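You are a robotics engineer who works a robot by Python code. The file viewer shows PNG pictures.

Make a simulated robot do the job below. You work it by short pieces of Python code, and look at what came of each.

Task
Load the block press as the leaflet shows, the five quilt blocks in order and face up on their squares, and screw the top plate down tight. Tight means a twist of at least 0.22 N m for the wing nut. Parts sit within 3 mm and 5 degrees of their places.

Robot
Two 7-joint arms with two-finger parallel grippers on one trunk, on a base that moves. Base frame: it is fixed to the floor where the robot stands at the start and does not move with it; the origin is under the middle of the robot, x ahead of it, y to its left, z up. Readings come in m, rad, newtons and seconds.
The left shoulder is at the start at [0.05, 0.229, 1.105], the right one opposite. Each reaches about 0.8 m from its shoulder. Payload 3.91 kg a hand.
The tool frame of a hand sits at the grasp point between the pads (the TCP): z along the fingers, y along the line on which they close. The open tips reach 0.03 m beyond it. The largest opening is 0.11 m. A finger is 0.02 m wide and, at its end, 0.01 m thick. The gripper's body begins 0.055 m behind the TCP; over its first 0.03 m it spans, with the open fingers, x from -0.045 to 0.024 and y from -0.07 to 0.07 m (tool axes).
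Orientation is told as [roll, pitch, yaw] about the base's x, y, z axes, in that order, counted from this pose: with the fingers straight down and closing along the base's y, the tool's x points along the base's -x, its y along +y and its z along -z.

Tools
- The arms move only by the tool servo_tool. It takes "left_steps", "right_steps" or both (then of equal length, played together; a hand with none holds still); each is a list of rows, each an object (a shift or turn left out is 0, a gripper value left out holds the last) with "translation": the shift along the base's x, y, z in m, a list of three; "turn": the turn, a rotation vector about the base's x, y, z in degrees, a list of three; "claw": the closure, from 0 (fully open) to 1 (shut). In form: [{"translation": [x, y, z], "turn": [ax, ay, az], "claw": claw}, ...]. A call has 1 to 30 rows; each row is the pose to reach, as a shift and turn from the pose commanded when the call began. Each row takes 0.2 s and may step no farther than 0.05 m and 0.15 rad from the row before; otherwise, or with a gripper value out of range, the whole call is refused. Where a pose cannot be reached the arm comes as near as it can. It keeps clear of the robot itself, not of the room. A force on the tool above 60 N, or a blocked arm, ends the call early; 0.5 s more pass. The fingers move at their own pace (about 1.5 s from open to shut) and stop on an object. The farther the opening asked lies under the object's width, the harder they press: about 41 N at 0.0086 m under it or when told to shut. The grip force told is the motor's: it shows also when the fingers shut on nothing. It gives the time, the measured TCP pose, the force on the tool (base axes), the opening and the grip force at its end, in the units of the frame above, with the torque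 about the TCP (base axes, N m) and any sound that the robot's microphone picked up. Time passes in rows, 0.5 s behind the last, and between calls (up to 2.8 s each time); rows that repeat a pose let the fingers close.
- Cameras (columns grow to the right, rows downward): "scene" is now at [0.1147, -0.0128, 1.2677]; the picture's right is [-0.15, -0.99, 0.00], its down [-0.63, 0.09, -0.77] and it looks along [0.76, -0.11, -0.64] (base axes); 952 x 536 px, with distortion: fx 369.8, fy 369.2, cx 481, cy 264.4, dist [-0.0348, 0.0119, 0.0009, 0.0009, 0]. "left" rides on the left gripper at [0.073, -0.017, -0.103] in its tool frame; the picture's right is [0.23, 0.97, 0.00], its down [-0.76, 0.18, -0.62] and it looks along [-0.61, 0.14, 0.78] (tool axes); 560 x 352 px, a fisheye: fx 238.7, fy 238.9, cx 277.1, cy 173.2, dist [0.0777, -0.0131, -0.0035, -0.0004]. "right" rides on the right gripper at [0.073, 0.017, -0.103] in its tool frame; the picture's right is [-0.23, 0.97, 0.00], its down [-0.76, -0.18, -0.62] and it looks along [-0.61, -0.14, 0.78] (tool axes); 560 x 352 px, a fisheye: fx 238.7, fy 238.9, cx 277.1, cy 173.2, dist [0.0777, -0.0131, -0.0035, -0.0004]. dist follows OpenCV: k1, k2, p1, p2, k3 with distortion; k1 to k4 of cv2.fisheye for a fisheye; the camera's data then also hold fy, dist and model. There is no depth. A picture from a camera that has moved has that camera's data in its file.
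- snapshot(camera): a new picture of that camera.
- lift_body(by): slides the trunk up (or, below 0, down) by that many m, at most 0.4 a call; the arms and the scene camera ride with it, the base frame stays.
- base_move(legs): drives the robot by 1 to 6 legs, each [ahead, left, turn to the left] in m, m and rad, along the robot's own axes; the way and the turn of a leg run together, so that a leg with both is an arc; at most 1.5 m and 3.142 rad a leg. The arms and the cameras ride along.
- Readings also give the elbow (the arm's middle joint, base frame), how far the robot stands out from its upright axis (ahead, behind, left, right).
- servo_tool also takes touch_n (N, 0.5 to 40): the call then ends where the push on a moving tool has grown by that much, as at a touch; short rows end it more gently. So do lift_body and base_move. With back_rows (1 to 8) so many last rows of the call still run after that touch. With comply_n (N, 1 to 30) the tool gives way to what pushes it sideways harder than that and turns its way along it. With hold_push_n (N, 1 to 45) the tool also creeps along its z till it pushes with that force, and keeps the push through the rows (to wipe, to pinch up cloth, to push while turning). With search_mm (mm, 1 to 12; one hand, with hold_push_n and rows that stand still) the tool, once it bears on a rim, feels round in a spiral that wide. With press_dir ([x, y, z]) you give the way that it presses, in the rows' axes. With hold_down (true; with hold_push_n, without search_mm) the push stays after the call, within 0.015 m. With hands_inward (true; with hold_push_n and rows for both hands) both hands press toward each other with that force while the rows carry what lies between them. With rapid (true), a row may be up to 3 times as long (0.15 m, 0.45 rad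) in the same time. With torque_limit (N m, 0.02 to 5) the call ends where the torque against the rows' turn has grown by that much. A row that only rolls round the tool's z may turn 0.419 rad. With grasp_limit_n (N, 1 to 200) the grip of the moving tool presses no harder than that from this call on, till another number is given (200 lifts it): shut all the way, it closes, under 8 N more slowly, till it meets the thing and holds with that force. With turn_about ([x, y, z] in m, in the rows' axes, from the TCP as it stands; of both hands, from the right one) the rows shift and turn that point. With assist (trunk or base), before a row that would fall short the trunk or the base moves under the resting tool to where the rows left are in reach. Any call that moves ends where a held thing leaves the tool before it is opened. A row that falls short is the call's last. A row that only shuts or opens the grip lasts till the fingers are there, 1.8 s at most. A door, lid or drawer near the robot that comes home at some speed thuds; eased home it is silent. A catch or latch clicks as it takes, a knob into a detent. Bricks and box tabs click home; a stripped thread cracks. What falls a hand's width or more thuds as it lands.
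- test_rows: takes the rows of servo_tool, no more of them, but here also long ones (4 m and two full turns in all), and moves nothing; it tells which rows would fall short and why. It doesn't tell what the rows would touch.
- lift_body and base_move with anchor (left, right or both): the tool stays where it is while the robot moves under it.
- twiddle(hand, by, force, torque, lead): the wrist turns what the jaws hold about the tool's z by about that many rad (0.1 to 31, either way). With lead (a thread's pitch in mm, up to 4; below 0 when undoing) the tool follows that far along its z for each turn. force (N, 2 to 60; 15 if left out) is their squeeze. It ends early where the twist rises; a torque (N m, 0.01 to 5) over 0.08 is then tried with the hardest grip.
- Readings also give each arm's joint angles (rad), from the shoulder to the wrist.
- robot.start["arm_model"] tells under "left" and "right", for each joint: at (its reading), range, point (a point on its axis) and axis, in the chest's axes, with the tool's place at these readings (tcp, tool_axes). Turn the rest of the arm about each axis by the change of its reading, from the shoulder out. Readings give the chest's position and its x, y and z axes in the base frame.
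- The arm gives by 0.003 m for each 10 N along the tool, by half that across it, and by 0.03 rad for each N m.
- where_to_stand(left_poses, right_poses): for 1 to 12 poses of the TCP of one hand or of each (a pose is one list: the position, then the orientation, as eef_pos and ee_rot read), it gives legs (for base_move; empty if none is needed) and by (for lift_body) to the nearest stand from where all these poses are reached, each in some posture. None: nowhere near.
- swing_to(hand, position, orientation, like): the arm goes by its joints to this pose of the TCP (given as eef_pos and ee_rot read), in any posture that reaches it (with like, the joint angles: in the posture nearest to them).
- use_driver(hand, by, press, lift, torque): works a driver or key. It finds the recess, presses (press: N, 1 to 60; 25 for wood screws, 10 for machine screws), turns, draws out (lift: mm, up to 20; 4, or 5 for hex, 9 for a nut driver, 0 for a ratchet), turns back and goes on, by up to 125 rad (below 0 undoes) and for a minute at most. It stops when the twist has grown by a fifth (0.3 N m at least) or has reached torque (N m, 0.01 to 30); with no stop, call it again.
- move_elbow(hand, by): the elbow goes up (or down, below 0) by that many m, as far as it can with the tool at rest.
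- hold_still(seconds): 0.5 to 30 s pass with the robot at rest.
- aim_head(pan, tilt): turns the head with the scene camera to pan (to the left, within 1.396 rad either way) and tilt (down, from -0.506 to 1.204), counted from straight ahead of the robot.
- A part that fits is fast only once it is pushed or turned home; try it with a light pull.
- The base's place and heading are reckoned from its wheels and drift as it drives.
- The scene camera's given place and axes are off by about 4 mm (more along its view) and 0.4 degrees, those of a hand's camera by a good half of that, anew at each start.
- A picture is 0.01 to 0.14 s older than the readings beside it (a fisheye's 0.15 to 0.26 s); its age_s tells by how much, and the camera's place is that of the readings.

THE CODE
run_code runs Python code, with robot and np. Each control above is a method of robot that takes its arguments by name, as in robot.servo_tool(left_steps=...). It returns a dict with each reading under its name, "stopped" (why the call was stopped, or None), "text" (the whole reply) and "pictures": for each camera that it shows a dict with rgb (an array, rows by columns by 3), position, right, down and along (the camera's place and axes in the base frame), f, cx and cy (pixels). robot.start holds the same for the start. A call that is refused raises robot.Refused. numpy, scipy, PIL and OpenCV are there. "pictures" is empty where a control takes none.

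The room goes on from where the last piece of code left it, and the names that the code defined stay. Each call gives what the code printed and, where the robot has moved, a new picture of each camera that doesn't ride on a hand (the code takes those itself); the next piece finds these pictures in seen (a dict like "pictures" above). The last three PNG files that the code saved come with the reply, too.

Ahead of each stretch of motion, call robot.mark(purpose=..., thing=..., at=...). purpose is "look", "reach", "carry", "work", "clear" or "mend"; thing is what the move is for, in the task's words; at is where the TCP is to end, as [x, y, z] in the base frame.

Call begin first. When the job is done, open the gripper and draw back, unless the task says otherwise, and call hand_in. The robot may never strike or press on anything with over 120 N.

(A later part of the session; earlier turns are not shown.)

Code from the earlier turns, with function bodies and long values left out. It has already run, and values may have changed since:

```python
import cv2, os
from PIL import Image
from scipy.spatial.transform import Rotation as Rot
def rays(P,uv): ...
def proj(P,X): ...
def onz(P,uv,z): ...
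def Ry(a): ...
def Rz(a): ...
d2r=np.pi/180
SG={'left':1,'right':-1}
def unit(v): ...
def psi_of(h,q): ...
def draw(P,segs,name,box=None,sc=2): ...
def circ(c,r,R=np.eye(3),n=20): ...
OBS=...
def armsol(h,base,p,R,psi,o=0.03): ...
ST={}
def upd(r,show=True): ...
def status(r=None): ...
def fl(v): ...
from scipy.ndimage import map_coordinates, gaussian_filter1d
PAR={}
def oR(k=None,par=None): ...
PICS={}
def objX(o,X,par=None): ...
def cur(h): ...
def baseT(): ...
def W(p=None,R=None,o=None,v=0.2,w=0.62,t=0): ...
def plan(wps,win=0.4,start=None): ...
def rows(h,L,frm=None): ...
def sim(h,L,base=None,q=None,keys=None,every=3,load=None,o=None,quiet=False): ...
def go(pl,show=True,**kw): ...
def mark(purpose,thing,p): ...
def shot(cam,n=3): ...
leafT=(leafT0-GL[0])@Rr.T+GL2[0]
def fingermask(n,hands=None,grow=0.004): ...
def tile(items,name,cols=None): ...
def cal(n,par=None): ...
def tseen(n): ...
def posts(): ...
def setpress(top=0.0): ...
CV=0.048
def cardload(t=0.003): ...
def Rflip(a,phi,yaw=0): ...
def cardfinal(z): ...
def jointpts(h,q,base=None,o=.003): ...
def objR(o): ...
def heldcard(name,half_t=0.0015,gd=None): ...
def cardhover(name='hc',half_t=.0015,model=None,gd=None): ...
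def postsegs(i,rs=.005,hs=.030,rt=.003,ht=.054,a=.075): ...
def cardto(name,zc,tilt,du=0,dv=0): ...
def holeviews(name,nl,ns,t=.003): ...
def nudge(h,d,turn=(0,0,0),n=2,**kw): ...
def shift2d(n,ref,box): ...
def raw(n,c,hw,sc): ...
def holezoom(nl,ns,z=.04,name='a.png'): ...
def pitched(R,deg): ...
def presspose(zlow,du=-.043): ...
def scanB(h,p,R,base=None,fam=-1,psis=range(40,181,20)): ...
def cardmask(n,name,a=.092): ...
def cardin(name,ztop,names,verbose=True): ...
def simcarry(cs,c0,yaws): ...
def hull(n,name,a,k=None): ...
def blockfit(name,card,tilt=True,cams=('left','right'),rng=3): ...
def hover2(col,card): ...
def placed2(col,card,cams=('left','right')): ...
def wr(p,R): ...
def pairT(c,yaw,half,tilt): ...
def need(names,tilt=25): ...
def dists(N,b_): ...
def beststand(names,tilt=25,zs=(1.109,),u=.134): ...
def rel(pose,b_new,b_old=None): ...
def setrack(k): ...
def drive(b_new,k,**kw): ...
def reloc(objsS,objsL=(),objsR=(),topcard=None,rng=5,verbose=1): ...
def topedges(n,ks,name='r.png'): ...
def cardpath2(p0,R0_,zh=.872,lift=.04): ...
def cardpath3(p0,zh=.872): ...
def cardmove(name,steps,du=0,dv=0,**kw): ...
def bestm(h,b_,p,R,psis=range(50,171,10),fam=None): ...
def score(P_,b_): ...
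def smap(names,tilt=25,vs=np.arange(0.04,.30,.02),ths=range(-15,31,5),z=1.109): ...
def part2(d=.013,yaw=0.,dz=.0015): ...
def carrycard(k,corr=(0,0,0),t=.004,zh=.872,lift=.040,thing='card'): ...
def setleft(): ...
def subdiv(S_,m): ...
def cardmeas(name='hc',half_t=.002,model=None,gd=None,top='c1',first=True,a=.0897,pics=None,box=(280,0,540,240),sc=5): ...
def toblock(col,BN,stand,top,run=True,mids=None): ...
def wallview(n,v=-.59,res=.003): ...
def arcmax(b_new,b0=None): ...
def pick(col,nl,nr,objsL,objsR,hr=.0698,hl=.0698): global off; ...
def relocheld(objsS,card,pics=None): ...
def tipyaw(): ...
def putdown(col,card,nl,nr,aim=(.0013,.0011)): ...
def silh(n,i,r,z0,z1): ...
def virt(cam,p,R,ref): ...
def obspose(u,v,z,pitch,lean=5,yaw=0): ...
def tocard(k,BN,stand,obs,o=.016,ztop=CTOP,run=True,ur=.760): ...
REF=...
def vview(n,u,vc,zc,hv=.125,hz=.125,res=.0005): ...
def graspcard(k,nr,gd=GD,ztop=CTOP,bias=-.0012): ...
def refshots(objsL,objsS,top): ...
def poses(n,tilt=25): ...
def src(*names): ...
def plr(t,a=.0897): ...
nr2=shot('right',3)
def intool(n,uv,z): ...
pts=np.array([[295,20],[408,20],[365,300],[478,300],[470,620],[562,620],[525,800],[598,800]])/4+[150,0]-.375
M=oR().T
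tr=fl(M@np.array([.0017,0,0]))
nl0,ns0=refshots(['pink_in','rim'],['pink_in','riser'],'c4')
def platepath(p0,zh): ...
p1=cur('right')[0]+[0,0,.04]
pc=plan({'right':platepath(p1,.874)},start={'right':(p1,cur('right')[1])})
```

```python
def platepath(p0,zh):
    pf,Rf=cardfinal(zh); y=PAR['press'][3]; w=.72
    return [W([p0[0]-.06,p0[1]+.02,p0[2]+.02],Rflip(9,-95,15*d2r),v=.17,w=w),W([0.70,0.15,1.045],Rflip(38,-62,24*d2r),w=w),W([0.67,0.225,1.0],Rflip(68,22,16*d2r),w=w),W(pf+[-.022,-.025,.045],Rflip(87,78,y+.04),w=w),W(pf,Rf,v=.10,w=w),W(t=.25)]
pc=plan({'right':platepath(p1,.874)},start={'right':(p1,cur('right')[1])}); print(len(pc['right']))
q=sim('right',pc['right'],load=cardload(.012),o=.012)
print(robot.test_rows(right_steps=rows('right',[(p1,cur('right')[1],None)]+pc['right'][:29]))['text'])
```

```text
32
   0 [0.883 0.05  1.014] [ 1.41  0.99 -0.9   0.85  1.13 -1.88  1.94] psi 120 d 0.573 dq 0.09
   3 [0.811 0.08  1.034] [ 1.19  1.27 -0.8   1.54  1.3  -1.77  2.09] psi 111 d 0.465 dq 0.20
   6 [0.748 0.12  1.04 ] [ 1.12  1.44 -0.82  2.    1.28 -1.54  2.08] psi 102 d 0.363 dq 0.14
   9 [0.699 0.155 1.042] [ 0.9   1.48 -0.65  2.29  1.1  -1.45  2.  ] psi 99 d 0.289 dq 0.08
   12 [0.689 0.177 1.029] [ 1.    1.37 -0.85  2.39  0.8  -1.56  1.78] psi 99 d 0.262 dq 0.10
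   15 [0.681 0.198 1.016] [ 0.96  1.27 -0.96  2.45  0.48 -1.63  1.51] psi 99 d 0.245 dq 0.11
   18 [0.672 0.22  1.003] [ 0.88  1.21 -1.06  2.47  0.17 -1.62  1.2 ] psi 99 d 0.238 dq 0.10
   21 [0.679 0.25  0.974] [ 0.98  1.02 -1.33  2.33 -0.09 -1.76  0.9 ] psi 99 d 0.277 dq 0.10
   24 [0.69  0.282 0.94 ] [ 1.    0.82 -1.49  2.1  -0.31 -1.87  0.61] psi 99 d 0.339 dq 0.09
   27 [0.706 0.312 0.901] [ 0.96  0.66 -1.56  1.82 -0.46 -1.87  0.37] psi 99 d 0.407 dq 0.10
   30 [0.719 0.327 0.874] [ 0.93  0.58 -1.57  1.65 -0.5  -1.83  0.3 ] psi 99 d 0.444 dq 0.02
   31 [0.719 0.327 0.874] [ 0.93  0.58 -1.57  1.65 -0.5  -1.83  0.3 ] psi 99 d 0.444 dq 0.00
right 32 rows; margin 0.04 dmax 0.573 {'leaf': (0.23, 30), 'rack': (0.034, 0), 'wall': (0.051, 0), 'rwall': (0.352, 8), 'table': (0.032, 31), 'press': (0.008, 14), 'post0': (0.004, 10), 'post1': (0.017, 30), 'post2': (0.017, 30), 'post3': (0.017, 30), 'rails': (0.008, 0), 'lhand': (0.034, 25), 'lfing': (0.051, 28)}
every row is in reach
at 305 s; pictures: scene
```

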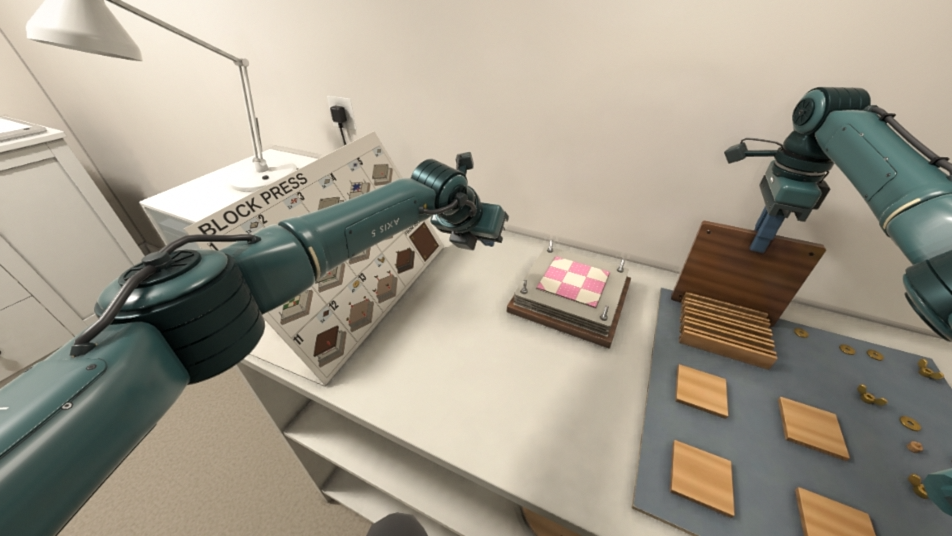

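```python
def platepath(p0,zh):
    pf,Rf=cardfinal(zh); y=PAR['press'][3]; w=.73
    return [W([p0[0]-.055,p0[1]+.02,p0[2]+.028],Rflip(9,-88,8*d2r),v=.17,w=w),W([0.715,0.16,1.07],Rflip(38,-48,12*d2r),w=w),W([0.69,0.245,1.02],Rflip(68,26,8*d2r),w=w),W(pf+[-.015,-.022,.05],Rflip(87,78,y+.03),w=w),W(pf,Rf,v=.10,w=w),W(t=.2)]
pc=plan({'right':platepath(p1,.874)},start={'right':(p1,cur('right')[1])}); print(len(pc['right']))
q=sim('right',pc['right'],load=cardload(.012),o=.012)
print(robot.test_rows(right_steps=rows('right',[(p1,cur('right')[1],None)]+pc['right'][:29]))['text'])
```

```text
30
   0 [0.884 0.05  1.015] [ 1.39  0.97 -0.83  0.84  1.07 -1.9   1.93] psi 123 d 0.573 dq 0.09
   3 [0.816 0.082 1.045] [ 1.21  1.22 -0.78  1.51  1.23 -1.84  2.06] psi 114 d 0.471 dq 0.18
   6 [0.758 0.127 1.059] [ 1.17  1.31 -0.78  1.94  1.17 -1.74  2.02] psi 108 d 0.378 dq 0.13
   9 [0.714 0.166 1.066] [ 1.06  1.27 -0.69  2.21  1.   -1.75  1.88] psi 108 d 0.311 dq 0.08
   12 [0.705 0.194 1.05 ] [ 1.03  1.14 -0.79  2.29  0.68 -1.85  1.59] psi 108 d 0.289 dq 0.11
   15 [0.697 0.221 1.034] [ 0.96  1.04 -0.89  2.34  0.35 -1.86  1.25] psi 108 d 0.276 dq 0.12
   18 [0.691 0.249 1.013] [ 0.89  0.97 -1.02  2.33  0.03 -1.82  0.9 ] psi 108 d 0.279 dq 0.11
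   21 [0.698 0.277 0.969] [ 0.87  0.82 -1.21  2.15 -0.28 -1.86  0.59] psi 108 d 0.327 dq 0.10
   24 [0.705 0.303 0.926] [ 0.94  0.71 -1.46  1.92 -0.44 -1.87  0.39] psi 102 d 0.382 dq 0.10
   27 [0.718 0.325 0.879] [ 0.89  0.59 -1.51  1.67 -0.53 -1.81  0.28] psi 102 d 0.439 dq 0.07
   29 [0.719 0.327 0.874] [ 0.89  0.58 -1.51  1.65 -0.54 -1.81  0.27] psi 102 d 0.444 dq 0.00
right 30 rows; margin 0.10 dmax 0.573 {'leaf': (0.23, 28), 'rack': (0.035, 0), 'wall': (0.05, 0), 'rwall': (0.392, 7), 'table': (0.032, 29), 'press': (0.021, 29), 'post0': (0.017, 28), 'post1': (0.017, 28), 'post2': (0.017, 28), 'post3': (0.017, 28), 'rails': (0.009, 0), 'lhand': (0.033, 23), 'lfing': (0.051, 26)}
every row is in reach
at 305 s; pictures: scene
```

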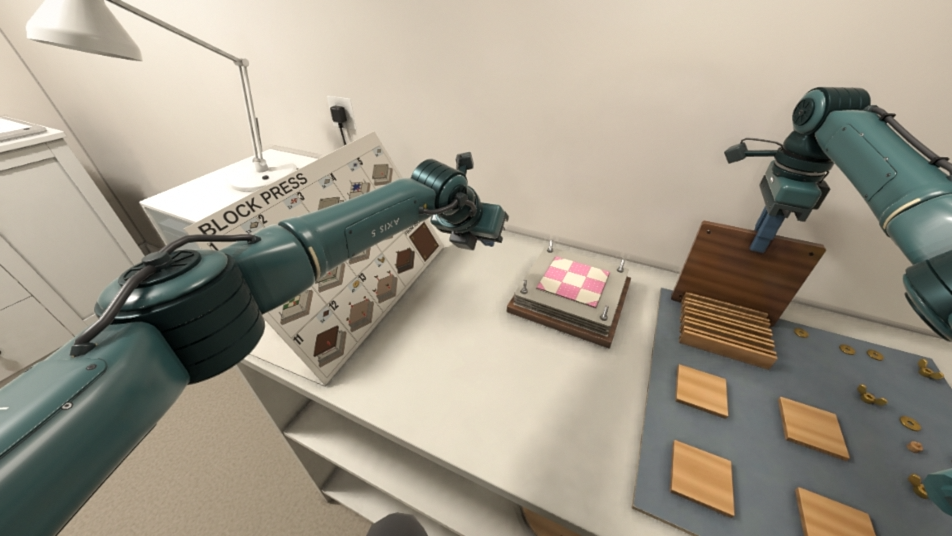

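```python
p0,R0_=cur('right')
mark('carry','top plate',cardfinal(.880)[0])
r=go(plan({'right':[W(p0+[0,0,.008],v=.05),W(p0+[0,0,.043],v=.08)]},win=.3),show=False)
print('lifted',cur('right')[0],ST['right_wrist_force'],ST['right_wrist_torque'],ST['right_opening'],r['stopped'])
F=ST['right_wrist_force']
pc=plan({'right':platepath(cur('right')[0],.880)}); sim('right',pc['right'],load=cardload(.012),o=.012,quiet=True)
tx=robot.test_rows(right_steps=rows('right',pc['right'][:30]))['text']; print(tx,len(pc['right']))
if not r['stopped'] and 'every row' in tx and cur('right')[0][2]>p0[2]+.037 and -4.5<F[2]<-.5 and len(pc['right'])<=30:
    r=go(pc)
    nl=shot('left',3); draw(cal(nl),[],'l.png',None,2)
```

```text
lifted [0.8929 0.0478 1.0148] [0.5, 0.0, -3.0] [0.0, -0.03, 0.0] 0.012 None
right 30 rows; margin 0.12 dmax 0.576 {'leaf': (0.233, 29), 'rack': (0.039, 0), 'wall': (0.049, 0), 'rwall': (0.39, 7), 'table': (0.038, 28), 'press': (0.027, 29), 'post0': (0.023, 28), 'post1': (0.023, 28), 'post2': (0.023, 28), 'post3': (0.023, 28), 'rails': (0.012, 0), 'lhand': (0.031, 24), 'lfing': (0.049, 27)}
every row is in reach 30
t 313.0 stopped: None base [0.157, 0.1839, 0.53] chest z 1.129
  left [0.7868 0.3939 0.9346] [  6.2  39.8 177.7] F [0.4, 0.4, 0.2] T [0.02, 0.0, -0.03] open 0.0 grip 31.4 
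     q [1.45, -0.15, -1.511, 0.721, -1.82, 0.836, 0.304] psi 97
  right [0.7521 0.2431 0.8789] [-89.8   0.1  81.3] F [0.2, -0.3, -2.2] T [0.05, 0.29, 0.01] open 0.012 grip 40.7 
     q [1.204, 0.553, -1.915, 1.676, -0.222, -1.915, 0.51] psi 82
  >> right joints allow a turn about the tool's z of: [3.142, -4.014]
  >> stops so far: 2
at 313 s; pictures: scene, l.png
```

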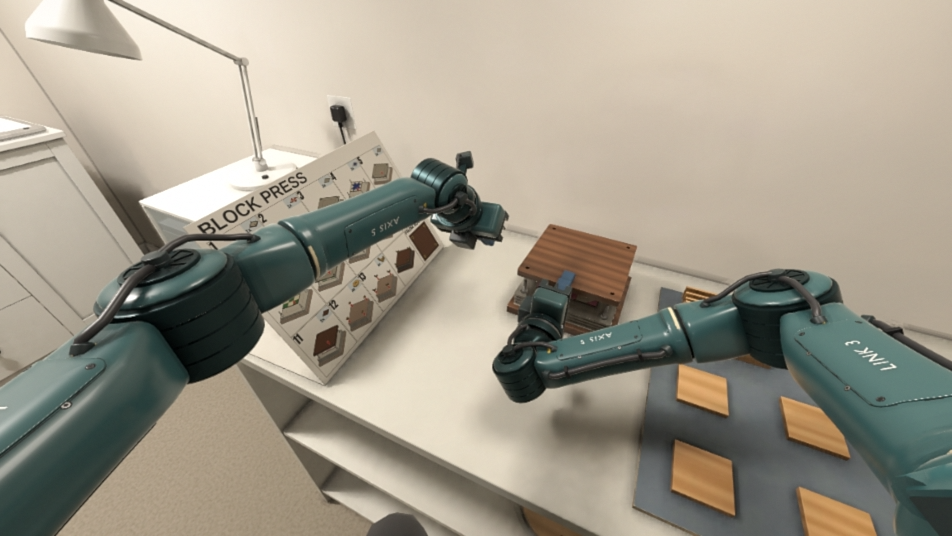

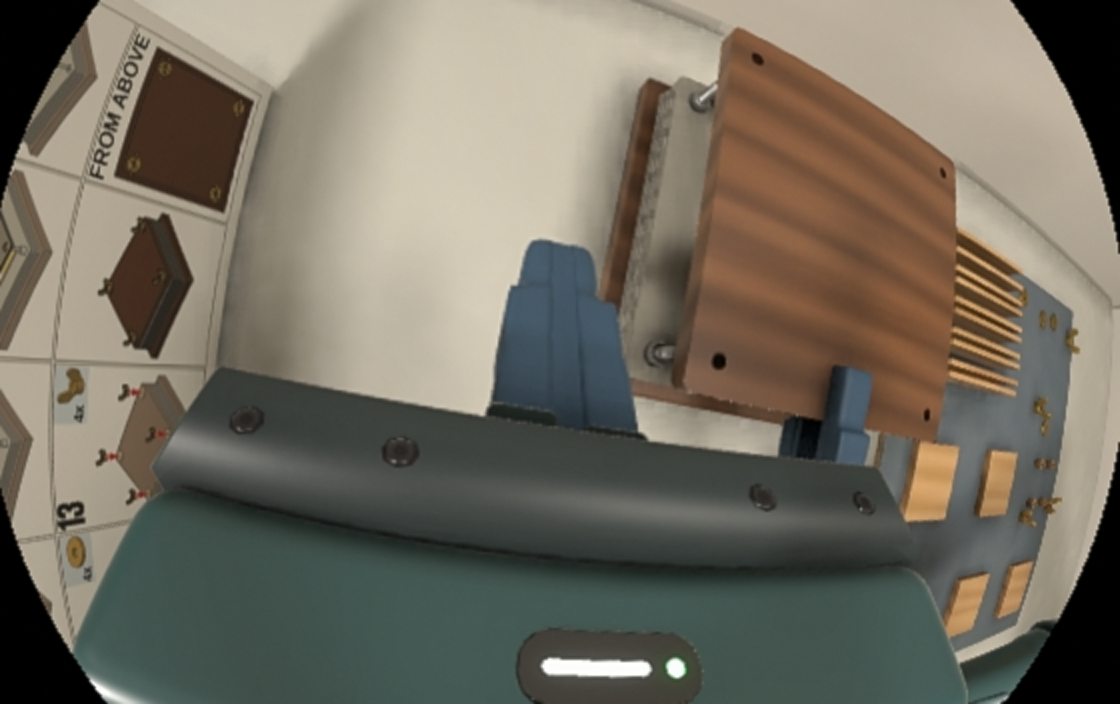

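```python
nl=shot('left',10); ns=shot('scene',10)
def postsegs(n,i):
    p=posts()[i]; P=cal(n); d=unit((p-P['position'])*[1,1,0]); t=np.array([-d[1],d[0],0])
    S_=circ(p+[0,0,.055],.003,n=12)+circ(p+[0,0,.031],.006,n=12)
    return S_+[(p+s*t*.003+[0,0,.031],p+s*t*.003+[0,0,.055]) for s in (1,-1)]
def zoomat(n,X,hw,sc,segs=()):
    P=cal(n); c=np.round(proj(P,X)[0]).astype(int); return (P,list(segs),(c[0]-hw,c[1]-hw,c[0]+hw,c[1]+hw),sc)
it=[zoomat(nl0,posts()[i]+[0,0,.043],16,12,postsegs(nl0,i)) for i in (1,2,3,0)]+[zoomat(nl0,posts()[i]+[0,0,.043],16,12) for i in (1,2,3,0)]
it+=[zoomat(ns0,posts()[i]+[0,0,.043],12,16,postsegs(ns0,i)) for i in (1,2,3,0)]
tile(it,'a.png',4)
heldcard('hp',.006)
Hh=objX('hp',[(sx*.075,sy*.075,0) for sx,sy in ((-1,-1),(-1,1),(1,1),(1,-1))])
it=[zoomat(nl,Hh[i],12,16) for i in (1,2,3,0)]+[zoomat(ns,Hh[i],8,24) for i in (1,2,3,0)]
tile(it,'b.png',4)
print(cal(nl)['position'],cal(nl0)['position'],cal(ns)['position'],PAR['hp'])
```

```text
[0.7264 0.5078 1.0534] [0.7265 0.5078 1.0535] [0.235  0.253  1.2921] [ 0.8127  0.3225  0.8846 -0.0359  1.      0.0028 -0.001 ]
at 313 s; pictures: a.png, b.png
```

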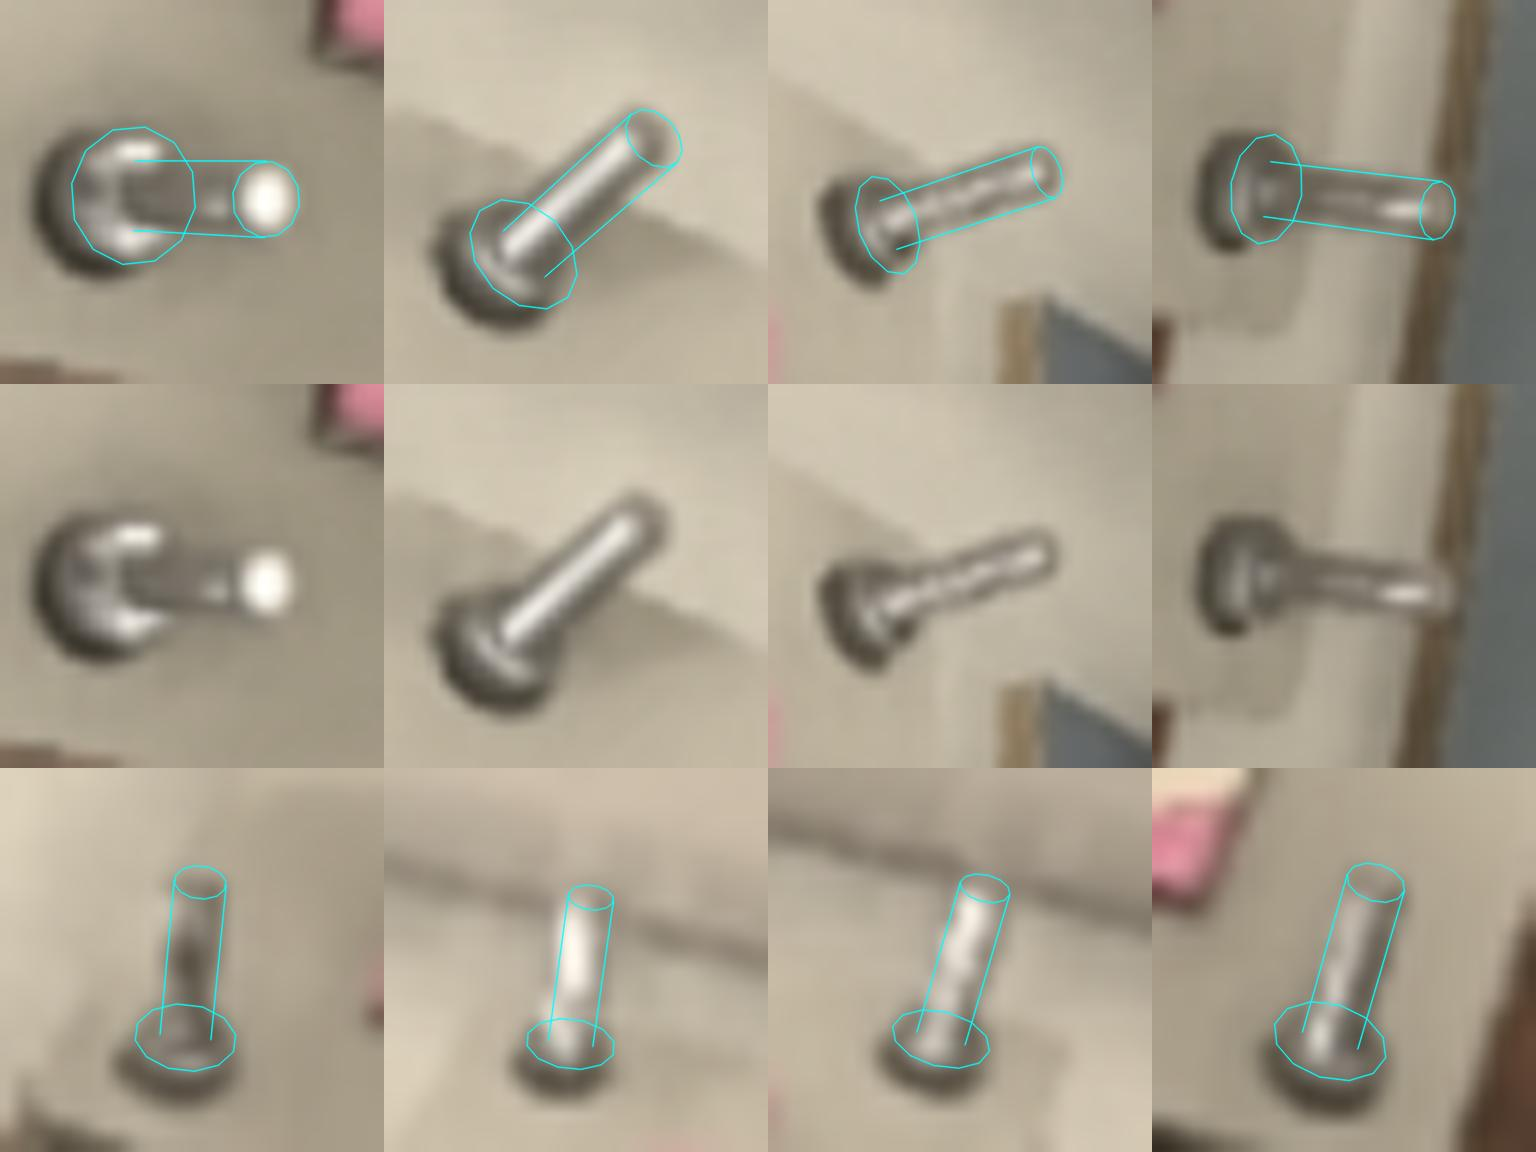

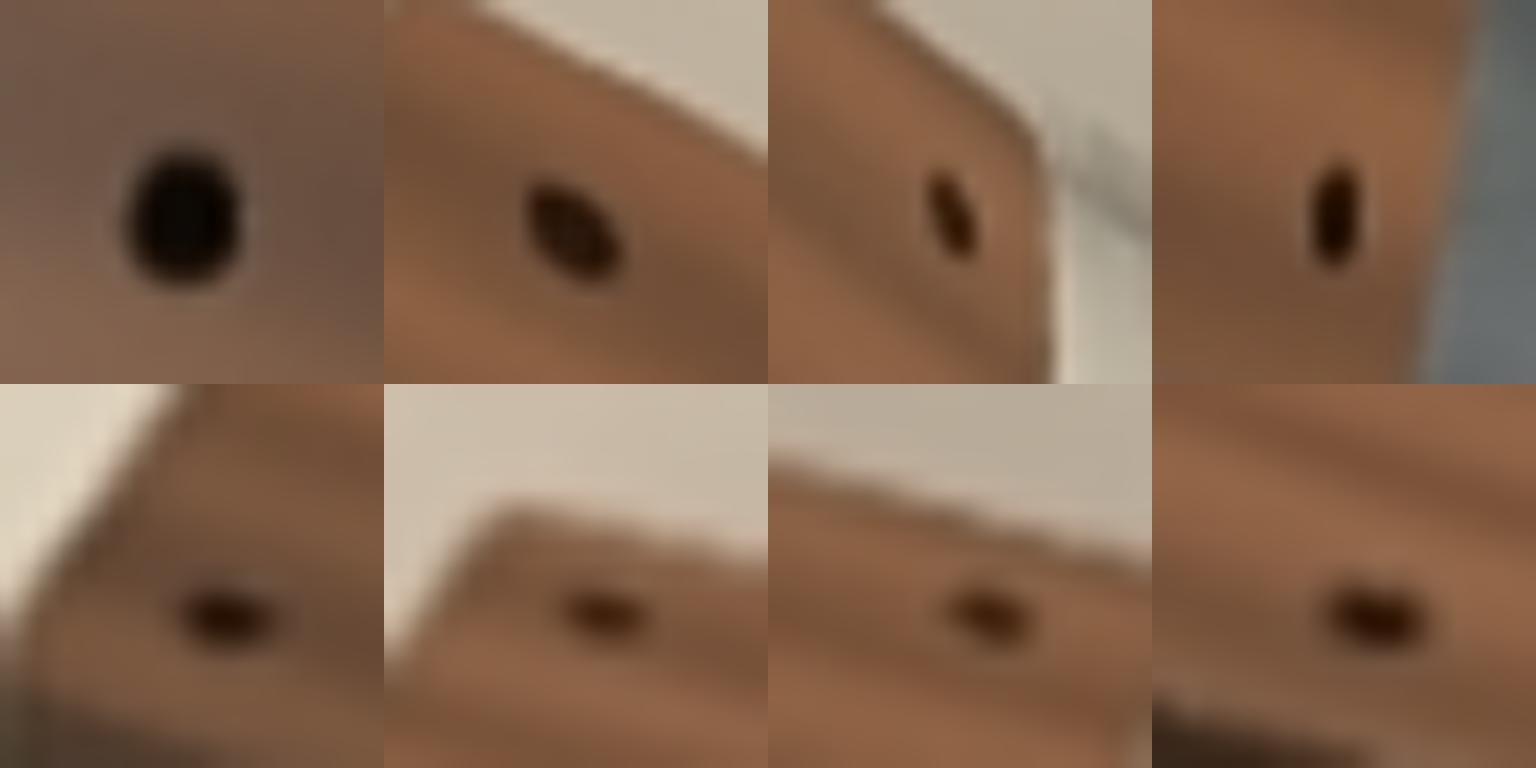

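```python
from scipy.optimize import least_squares
HL=np.array([(sx*.075,sy*.075,0) for sx,sy in ((-1,-1),(-1,1),(1,1),(1,-1))])
def spot(n,c,hw):
    im=PICS[n]['rgb'][...,0].astype(float); c=np.array(c,float)
    x0,y0=np.round(c).astype(int); sub=gaussian_filter(im[y0-4:y0+5,x0-4:x0+5],1.); iy,ix=np.unravel_index(sub.argmin(),sub.shape); c=np.array([x0-4+ix,y0-4+iy],float)
    for it in range(3):
        g=np.arange(-hw-1.5,hw+1.51,.25); X,Y=np.meshgrid(g,g); V=map_coordinates(im,[c[1]+Y,c[0]+X],order=3,mode='nearest'); r=np.hypot(X,Y)
        bg=np.median(V[(r>hw)&(r<hw+1.5)]); lo=V[r<hw].min(); w=np.clip(((bg-V)/(bg-lo)-.3)/.4,0,1)*(r<hw); c=c+[(w*X).sum()/w.sum(),(w*Y).sum()/w.sum()]
    return c,w.sum()/16
from scipy.ndimage import gaussian_filter
def depthpts(n,uv):
    P=cal(n); X=onz(P,uv,.7875); return X
def register(n,ref,maskfn):
    """camera pose of n from static features tracked against ref"""
    A=np.clip(PICS[ref]['rgb'].mean(2),0,255).astype(np.uint8); B=np.clip(PICS[n]['rgb'].mean(2),0,255).astype(np.uint8)
    m=maskfn(n); pts=cv2.goodFeaturesToTrack(A,300,.02,6,mask=(m*255).astype(np.uint8),blockSize=5)
    A2=A.astype(np.float32); B2=B.astype(np.float32); g=(A2[m>0].mean()/B2[m>0].mean()); B=np.clip(B2*g,0,255).astype(np.uint8)
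    q,s,e=cv2.calcOpticalFlowPyrLK(A,B,pts,None,winSize=(11,11),maxLevel=1,criteria=(3,50,.001)); ok=(s.ravel()>0)&(e.ravel()<8)
    a=pts[ok,0].astype(float); b=q[ok,0].astype(float); Pr=cal(ref); d=rays(Pr,a)
    t=np.where(d[:,2]<-.05,(.795-Pr['position'][2])/np.minimum(d[:,2],-.05),9); t=np.minimum(t,np.where(d[:,0]>.05,(.984-Pr['position'][0])/np.maximum(d[:,0],.05),9))
    nn=unit(np.cross(leafT[1]-leafT[0],leafT[2]-leafT[0])); tl=((leafT[0]-Pr['position'])@nn)/(d@nn); t=np.where((tl>0)&(tl<t),tl,t)
    X=Pr['position']+d*np.clip(t,.1,2)[:,None]; e0=PAR['e_'+ref].copy(); sg=np.array([.0004]*3+[.002]*3)
    def f(e): PAR['e_'+n][:]=e; return np.r_[(proj(cal(n),X)-b).ravel()/.08,(e-e0)/sg]
    r=least_squares(f,e0,loss='soft_l1',x_scale=sg); res=f(r.x)[:-6]*.08
    print(' reg',n,len(a),'med %.3f'%np.median(np.abs(res)),'de',((r.x-e0)*1000).round(2)); return a
def statmask(n):
    fingermask(n); k=PICS[n]['mask'].copy(); P=cal(n)
    k=hull(n,'hp',.10,k)
    if n[0]=='L':
        k[int(0.51*352):,:]=1; k[:, 255:330][110:]=1
    else:
        for h in SG:
            p,R=cur(h); q=ST[h+'_joint angles']; r=armsol(h,baseT(),p,R,psi_of(h,q),.02); X,rr=r[1]
            for x,r_ in zip(X,rr):
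                z=(x-P['position'])@P['along']
                if z>.05: c=proj(P,x)[0]; cv2.circle(k,tuple(np.clip(c,-3000,3000).astype(int)),int(1.5*P['f']*r_/z)+6,1,-1)
        k[440:]=1; k[:,:120]=1
    return cv2.erode((k==0).astype(np.uint8),np.ones((13,13),np.uint8))
def platemeas(nl,ns,verbose=True):
    for n in (nl,ns):
        PAR['e_'+n][:]=PAR['e_'+REF[PICS[n]['cam']]]; register(n,REF[PICS[n]['cam']],statmask)
    obs={}
    for n in (nl,ns):
        uv=proj(cal(n),objX('hp',HL))
        for i in range(4): obs[n,i]=spot(n,uv[i],(5.5 if i==1 else 4.5) if n==nl else 3)
    x0=PAR['hp'].copy()
    def f(x):
        PAR['hp'][:]=[*x[:4],1,*x[4:]]
        return np.concatenate([(proj(cal(n),objX('hp',HL[i]))[0]-obs[n,i][0]) for n,i in obs])
    r=least_squares(f,np.r_[x0[:4],x0[5:]],x_scale=[.001]*3+[.01]*3); res=f(r.x)
    if verbose: print('res',res.round(2)); print('hp',PAR['hp'].round(4),'tilt deg',np.degrees(PAR['hp'][5:]).round(2),'yaw err deg %.2f'%np.degrees(PAR['hp'][3]-PAR['press'][3]))
    D=(objX('hp',HL+[0,0,-.012])-posts()-[0,0,.055])*1000; print('hole bottoms - post tops (mm)\n',D.round(2))
    p,R=cur('right'); print('centre in tool',(R.T@(PAR['hp'][:3]-p)).round(4)); return obs
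print(REF)
obs=platemeas(nl,ns)
for (n,i),(c,a) in obs.items():
    P=cal(n); rg=proj(P,objX('hp',[HL[i]+[.0035*np.cos(t),.0035*np.sin(t),0] for t in np.linspace(0,2*np.pi,33)[:-1]])); print(n,i,'diam %.2f'%(7*np.sqrt(a/cv2.contourArea(rg.astype(np.float32)))))
```

```text
{'left': 'L179', 'scene': 'S178'}
 reg L181 39 med 0.034 de [ 0.12 -0.15 -0.2   0.68  0.18  0.37]
 reg S182 6 med 0.203 de [ 0.06  0.1  -0.05  1.43  0.24  0.24]
res [-0.   -0.18 -0.03  0.1   0.09 -0.07  0.06  0.06 -0.08 -0.16 -0.05  0.07  0.03  0.1  -0.04  0.16]
hp [ 0.8119  0.3217  0.8821 -0.0396  1.      0.0088  0.0016] tilt deg [0.5  0.09] yaw err deg 0.08
hole bottoms - post tops (mm)
 [[-2.47 -1.49 17.91]
 [-2.68 -1.25 18.15]
 [-2.44 -1.04 16.83]
 [-2.24 -1.28 16.59]]
centre in tool [ 0.0009 -0.0034  0.0943]
L181 0 diam 6.23
L181 1 diam 6.61
L181 2 diam 6.88
L181 3 diam 6.19
S182 0 diam 6.06
S182 1 diam 6.61
S182 2 diam 7.85
S182 3 diam 6.46
at 313 s; pictures: none, as the robot has not moved
```

```python
def postprof(n,i,z0,z1,half=.009):
    p=posts()[i]; P=cal(n); d=unit((p-P['position'])*[1,1,0]); t=np.array([-d[1],d[0],0]); s=np.linspace(-half,half,181); zs=np.linspace(z0,z1,12)
    X=p+s[None,:,None]*t+zs[:,None,None]*[0,0,1]; uv=proj(P,X.reshape(-1,3))
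    V=map_coordinates(PICS[n]['rgb'].mean(2),[uv[:,1],uv[:,0]],order=3).reshape(12,-1).mean(0); return s,V,t
im=np.full((900,1400,3),255,np.uint8)
for a,n in enumerate((nl0,ns0)):
    for i in range(4):
        x0=i*350; y0=a*450
        cv2.line(im,(x0+175,y0),(x0+175,y0+440),(0,0,0),1)
        for sgn in (-1,1):
            for r_ in (.003,.006): cv2.line(im,(int(x0+175+sgn*r_/.009*170),y0),(int(x0+175+sgn*r_/.009*170),y0+440),(200,200,200),1)
        for (z0,z1),col in (((.044,.052),(255,0,0)),((.037,.044),(0,150,0)),((.022,.026),(0,0,255))):
            s,V,t=postprof(n,i,z0,z1); cv2.polylines(im,[np.c_[x0+175+s/.009*170,y0+440-V*1.7].astype(np.int32)],False,col,1,cv2.LINE_AA)
            G=np.abs(np.gradient(V)); sh=np.arange(-15,16); sc=[np.sum((V[90+k-60:90+k+61]-V[90+k-60:90+k+61][::-1])**2) for k in sh]
            print(n,i,(z0,z1),'sym centre %.2f mm'%(sh[np.argmin(sc)]*.1),'t',t[:2].round(2),'q %.0f'%np.sqrt(min(sc)/121))
        cv2.putText(im,'%s %d'%(n,i),(x0+5,y0+20),0,.6,(0,0,0),1)
Image.fromarray(im).save('a.png')
```

```text
L179 0 (0.044, 0.052) sym centre -0.30 mm t [1.   0.04] q 7
L179 0 (0.037, 0.044) sym centre -0.10 mm t [1.   0.04] q 5
L179 0 (0.022, 0.026) sym centre -1.00 mm t [1.   0.04] q 3
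L179 1 (0.044, 0.052) sym centre -0.40 mm t [0.99 0.15] q 6
L179 1 (0.037, 0.044) sym centre 0.00 mm t [0.99 0.15] q 5
L179 1 (0.022, 0.026) sym centre 0.20 mm t [0.99 0.15] q 20
L179 2 (0.044, 0.052) sym centre -1.30 mm t [0.56 0.83] q 24
L179 2 (0.037, 0.044) sym centre 1.20 mm t [0.56 0.83] q 40
L179 2 (0.022, 0.026) sym centre 0.80 mm t [0.56 0.83] q 10
L179 3 (0.044, 0.052) sym centre 0.50 mm t [0.85 0.52] q 6
L179 3 (0.037, 0.044) sym centre 0.50 mm t [0.85 0.52] q 4
L179 3 (0.022, 0.026) sym centre 0.50 mm t [0.85 0.52] q 3
S178 0 (0.044, 0.052) sym centre -1.50 mm t [0. 1.] q 24
S178 0 (0.037, 0.044) sym centre 1.00 mm t [0. 1.] q 29
S178 0 (0.022, 0.026) sym centre -0.30 mm t [0. 1.] q 4
S178 1 (0.044, 0.052) sym centre -0.70 mm t [-0.28  0.96] q 10
S178 1 (0.037, 0.044) sym centre -0.10 mm t [-0.28  0.96] q 7
S178 1 (0.022, 0.026) sym centre 0.80 mm t [-0.28  0.96] q 2
S178 2 (0.044, 0.052) sym centre 1.50 mm t [-0.21  0.98] q 10
S178 2 (0.037, 0.044) sym centre 1.20 mm t [-0.21  0.98] q 15
S178 2 (0.022, 0.026) sym centre 0.80 mm t [-0.21  0.98] q 4
S178 3 (0.044, 0.052) sym centre 0.80 mm t [0.01 1.  ] q 8
S178 3 (0.037, 0.044) sym centre 0.90 mm t [0.01 1.  ] q 17
S178 3 (0.022, 0.026) sym centre 0.20 mm t [0.01 1.  ] q 4
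at 313 s; pictures: a.png
```

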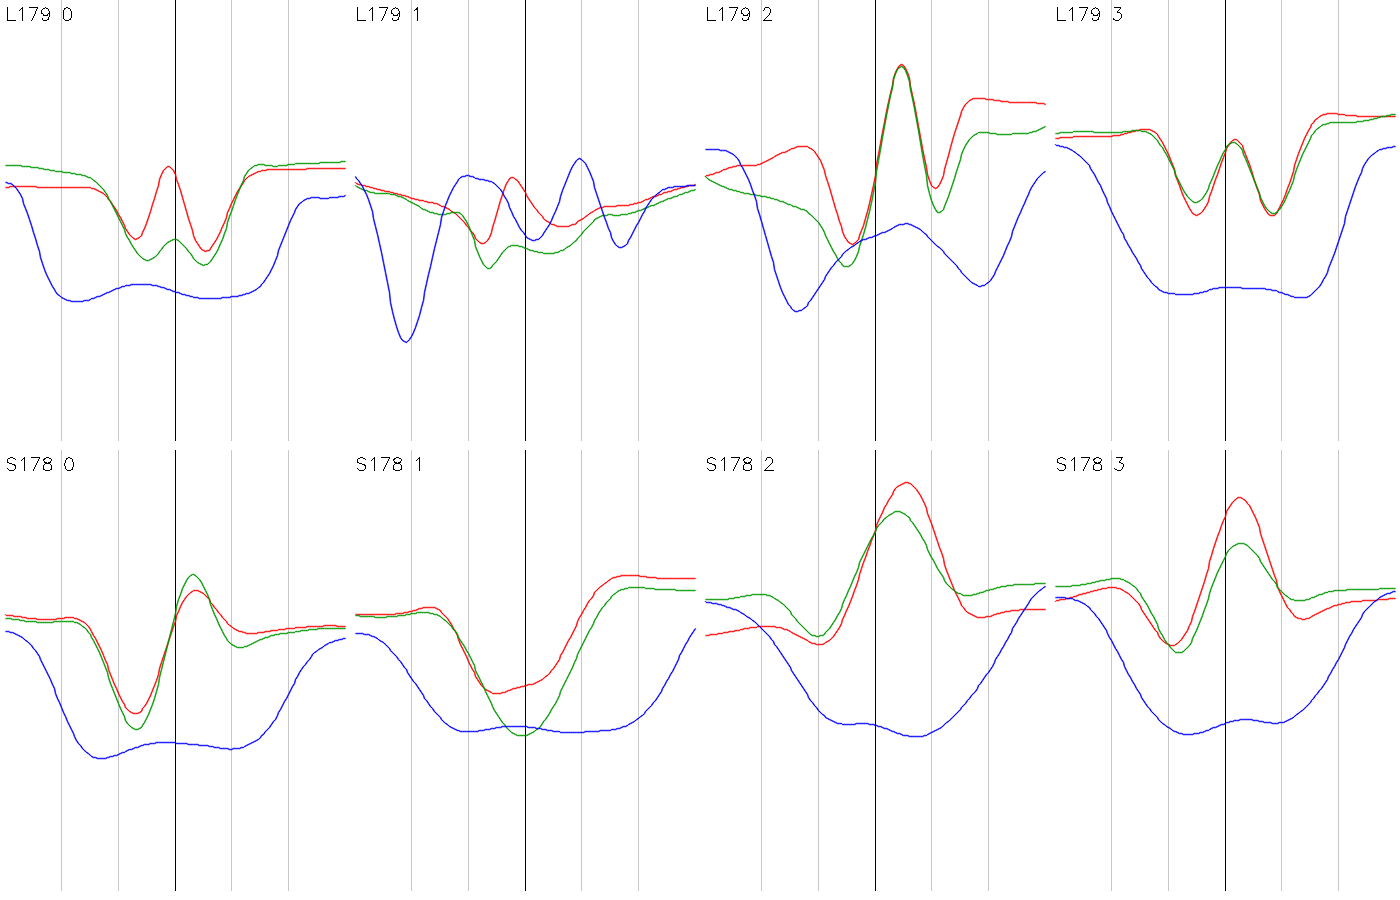

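```python
POFF={'L':[-.15,-.1,.85,.52],'S':[-.15,.1,.8,.45]}
def azmatch(obs,verbose=True):
    A=[];b=[];w=[]; PPs=posts(); Hh=objX('hp',HL)
    for (n,i),(c,a) in obs.items():
        P=cal(n); p=PPs[i]; d=unit((p-P['position'])*[1,1,0]); t=np.array([-d[1],d[0],0]); X=onz(P,c,Hh[i][2])[0]+objR('hp')@[0,0,-.012]
        r=p-PAR['press'][:3]; A.append([t[0],t[1],(-r[1]*t[0]+r[0]*t[1])*10]); b.append((X-p)@t*1000-POFF[n[0]][i]); w.append(1/.15 if n[0]=='L' else 1/.4)
    A,b,w=map(np.array,(A,b,w)); x=np.linalg.lstsq(A*w[:,None],b*w,rcond=None)[0]
    xl=np.linalg.lstsq(A[:4],b[:4],rcond=None)[0]
    if verbose: print('offsets',b.round(2),'res',(b-A@x).round(2),'\nplate - posts: du %.2f dv %.2f mm, yaw %.2f deg'%(x[0],x[1],np.degrees(x[2]*.01)),'| left only',xl.round(2),'| scene dv %.2f'%np.mean((b[4:]-A[4:,0]*x[0])/A[4:,1]),'sd',np.sqrt(np.diag(np.linalg.inv((A*w[:,None]).T@(A*w[:,None])))).round(2))
    return np.array([x[0]*.001,x[1]*.001,x[2]*.01])
err=azmatch(obs)
m=statmask(ns); Image.fromarray(np.clip(PICS[ns]['rgb']*(.4+.6*m[...,None]),0,255).astype(np.uint8)).save('a.png')
```

```text
offsets [-2.57 -2.65 -3.07 -3.01 -1.53 -0.63 -1.21 -1.74] res [ 0.01  0.03 -0.19  0.09  0.23  0.36  0.05  0.1 ] 
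plate - posts: du -2.49 dv -1.78 mm, yaw -0.03 deg | left only [-2.42 -1.99 -0.  ] | scene dv -1.60 sd [0.1  0.14 0.1 ]
at 313 s; pictures: a.png
```

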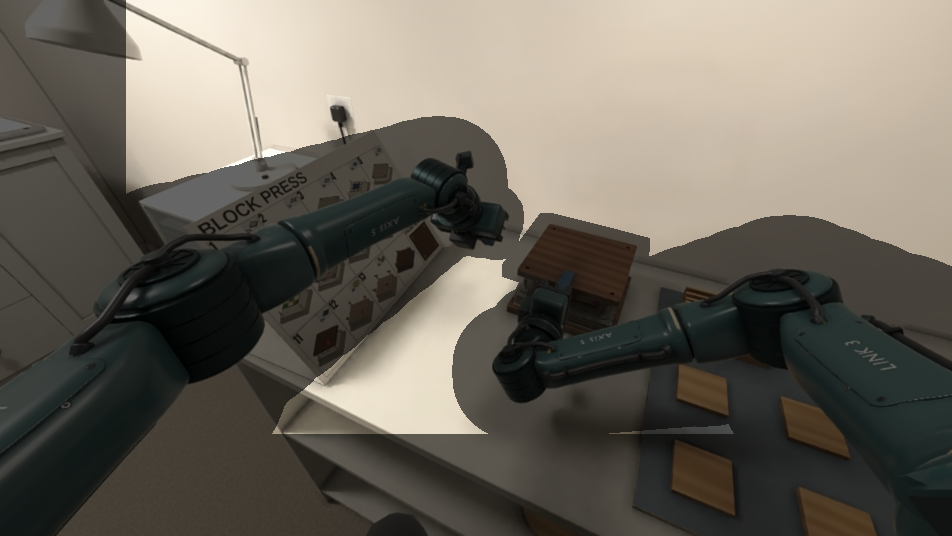

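```python
_statmask=statmask
def statmask(n):
    if n[0]=='L': return _statmask(n)
    m=np.zeros(PICS[n]['rgb'].shape[:2],np.uint8)
    for x0,y0,x1,y1 in ((20,10,360,135),(305,300,400,390),(625,420,860,528),(280,380,480,520),(0,110,100,250)): m[y0:y1,x0:x1]=1
    return m
obs=platemeas(nl,ns); err=azmatch(obs)
def platemove(err,gap,tilt=0,n=3,still=2,**kw):
    """gap: plate bottom above the post tops"""
    p,R=cur('right'); c=PAR['hp'][:3].copy(); Rc=objR('hp'); Rt=Rz(PAR['hp'][3]-err[2])@Ry(tilt*d2r); M=Rt@Rc.T
    cb=c+Rc@[0,0,-.012]; cn=np.r_[cb[:2]-err[:2],PAR['press'][2]+.055+gap]; pn=cn+M@(p-cb); rv=Rot.from_matrix(M).as_rotvec(); cin=R.T@(c-p); Min=R.T@Rc
    L=[(p+(pn-p)*s,Rot.from_rotvec(rv*s).as_matrix()@R,None) for s in list(np.arange(1,n+1)/n)+[1]*still]
    r=go({'right':L},show=False,**kw); p2,R2=cur('right'); e=Rot.from_matrix(R2@Min).as_euler('ZYX'); PAR['hp'][:3]=p2+R2@cin; PAR['hp'][3]=e[0]; PAR['hp'][5:7]=e[1:]
    print('asked',((pn-p)*1000).round(2),np.degrees(rv).round(2),'got',((p2-p)*1000).round(2),np.degrees(Rot.from_matrix(R2@R.T).as_rotvec()).round(2),'F',ST['right_wrist_force'],'T',ST['right_wrist_torque'],ST.get('right_mean force'),r['stopped']); return r
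mark('carry','top plate',cardfinal(.8425)[0])
r=platemove(err,.003,n=3,still=2)
nl=shot('left',8); ns=shot('scene',8); obs=platemeas(nl,ns); err=azmatch(obs)
```

```text
reg L181 39 med 0.035 de [ 0.12 -0.15 -0.2   0.67  0.18  0.37]
 reg S182 63 med 0.146 de [ 0.13 -0.5   0.76  0.61  0.98  0.27]
res [ 0.07 -0.35  0.17 -0.04  0.27  0.14  0.18  0.05 -0.38 -0.09 -0.23  0.23 -0.16  0.18 -0.3   0.16]
hp [ 0.8121  0.3212  0.8818 -0.0394  1.      0.0077 -0.0001] tilt deg [ 0.44 -0.  ] yaw err deg 0.10
hole bottoms - post tops (mm)
 [[-2.23 -2.   17.64]
 [-2.48 -1.76 17.63]
 [-2.24 -1.51 16.47]
 [-2.   -1.75 16.48]]
centre in tool [ 0.0013 -0.0031  0.0945]
offsets [-2.56 -2.65 -3.09 -3.   -2.47 -1.46 -2.07 -2.68] res [-0.16 -0.02  0.08  0.14 -0.21  0.05 -0.37 -0.41] 
plate - posts: du -2.32 dv -2.25 mm, yaw 0.00 deg | left only [-2.41 -2.01  0.  ] | scene dv -2.49 sd [0.1  0.14 0.1 ]
asked [  2.26   2.26 -14.78] [-0.01 -0.44 -0.  ] got [  2.21   2.67 -15.7 ] [-0.07 -0.28 -0.11] F [0.2, 0.6, -3.1] T [0.02, 0.26, 0.0] [0.27, -0.24, -2.53] None
 reg L183 41 med 0.041 de [ 0.14  0.01 -0.23  0.17  0.56  0.21]
 reg S184 62 med 0.159 de [ 0.04 -0.24  1.01  0.21  0.95  0.07]
res [-0.02 -0.36  0.15 -0.03  0.18  0.36  0.06  0.1  -0.35 -0.12 -0.18  0.09  0.01 -0.09 -0.18 -0.1 ]
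hp [ 0.815   0.3231  0.8669 -0.0414  1.     -0.0003 -0.0014] tilt deg [-0.02 -0.08] yaw err deg -0.01
hole bottoms - post tops (mm)
 [[ 0.57  0.01  2.28]
 [ 0.61  0.24  2.08]
 [ 0.84  0.2   2.13]
 [ 0.8  -0.03  2.33]]
centre in tool [ 0.0019 -0.0035  0.0952]
offsets [ 0.31  0.71  0.19  0.29 -0.42 -0.35 -0.79 -0.84] res [-0.15 -0.01  0.11  0.11 -0.31 -0.02 -0.24 -0.45] 
plate - posts: du 0.60 dv -0.26 mm, yaw -0.11 deg | left only [ 0.51 -0.   -0.21] | scene dv -0.53 sd [0.1  0.14 0.1 ]
at 314 s; pictures: scene
```

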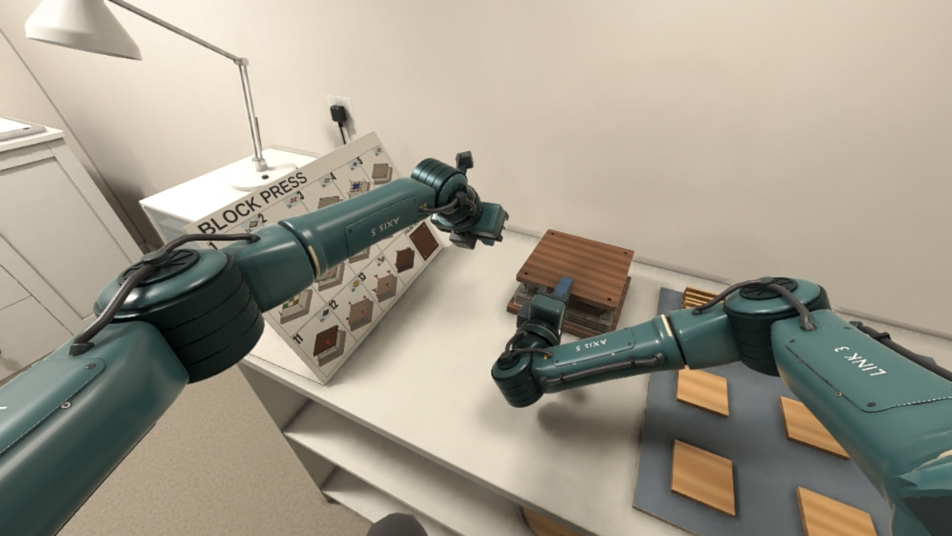

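```python
def platedown(err,gaps,tilt=0,**kw):
    p,R=cur('right'); c=PAR['hp'][:3].copy(); Rc=objR('hp'); Rt=Rz(PAR['hp'][3]-err[2])@Ry(tilt*d2r); M=Rt@Rc.T
    cb=c+Rc@[0,0,-.012]; cin=R.T@(c-p); Min=R.T@Rc
    L=[(np.r_[cb[:2]-err[:2],PAR['press'][2]+.055+g]+M@(p-cb),M@R,None) for g in gaps]; pn=L[-1][0]
    r=go({'right':L},show=False,**kw); p2,R2=cur('right'); e=Rot.from_matrix(R2@Min).as_euler('ZYX'); PAR['hp'][:3]=p2+R2@cin; PAR['hp'][3]=e[0]; PAR['hp'][5:7]=e[1:]
    print('asked',((pn-p)*1000).round(2),'got',((p2-p)*1000).round(2),np.degrees(Rot.from_matrix(R2@R.T).as_rotvec()).round(2),'F',ST['right_wrist_force'],'T',ST['right_wrist_torque'],ST.get('right_mean force'),r['stopped'],p2.round(4)); return r
r=platedown(np.array([.00055,-.00015,-.002]),[.0018,.001,-.001,-.003,-.005,-.007,-.007],touch_n=4)
status()
nl=shot('left',8); ns=shot('scene',8)
Hh=objX('hp',HL); tile([zoomat(nl,Hh[i],12,16) for i in (1,2,3,0)]+[zoomat(ns,Hh[i],8,24) for i in (1,2,3,0)],'b.png',4)
obs=platemeas(nl,ns); err=azmatch(obs)
```

```text
asked [-0.56 -0.05 -9.17] got [ 0.41 -0.96 -9.1 ] [ 0.33 -0.36 -0.  ] F [0.2, -0.3, -2.8] T [0.06, 0.23, -0.01] [0.27, -0.24, -2.53] None [0.7203 0.3276 0.8541]
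t 315.7 stopped: None base [0.1569, 0.1839, 0.53] chest z 1.129
  left [0.7869 0.3939 0.9346] [  6.2  39.8 177.7] F [0.3, 0.2, -0.2] T [0.0, 0.03, 0.01] open 0.0 grip 31.9 
     q [1.45, -0.15, -1.511, 0.721, -1.82, 0.836, 0.304] psi 97
  right [0.7549 0.2445 0.8541] [-90.5  -0.2  81.2] F [0.2, -0.3, -2.8] T [0.06, 0.23, -0.01] open 0.012 grip 41.5 
     q [1.152, 0.518, -1.92, 1.587, -0.251, -1.888, 0.553] psi 82
  >> right joints allow a turn about the tool's z of: [2.967, -4.014]
  >> stops so far: 2
 reg L185 42 med 0.041 de [ 0.15 -0.09 -0.08  0.2   0.48  0.07]
 reg S186 62 med 0.165 de [ 0.05 -0.37  0.96  0.28  0.95  0.11]
res [-0.09 -0.39 -0.26  0.14  0.22  0.44 -0.15  0.19  0.03 -0.32  0.06 -0.22  0.07 -0.31  0.09 -0.17]
hp [ 0.8143  0.3224  0.8595 -0.0394  1.     -0.0067  0.0088] tilt deg [-0.38  0.5 ] yaw err deg 0.10
hole bottoms - post tops (mm)
 [[ 0.09 -0.69 -6.41]
 [-0.17 -0.45 -5.09]
 [ 0.07 -0.2  -4.09]
 [ 0.33 -0.43 -5.4 ]]
centre in tool [ 0.0016 -0.0046  0.0941]
offsets [-0.24 -0.   -0.47 -0.29 -0.64 -0.41 -0.95 -0.8 ] res [-0.13  0.    0.02  0.13 -0.17  0.07 -0.31 -0.17] 
plate - posts: du -0.02 dv -0.55 mm, yaw -0.06 deg | left only [-0.07 -0.41 -0.11] | scene dv -0.71 sd [0.1  0.14 0.1 ]
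at 316 s; pictures: scene, b.png
```

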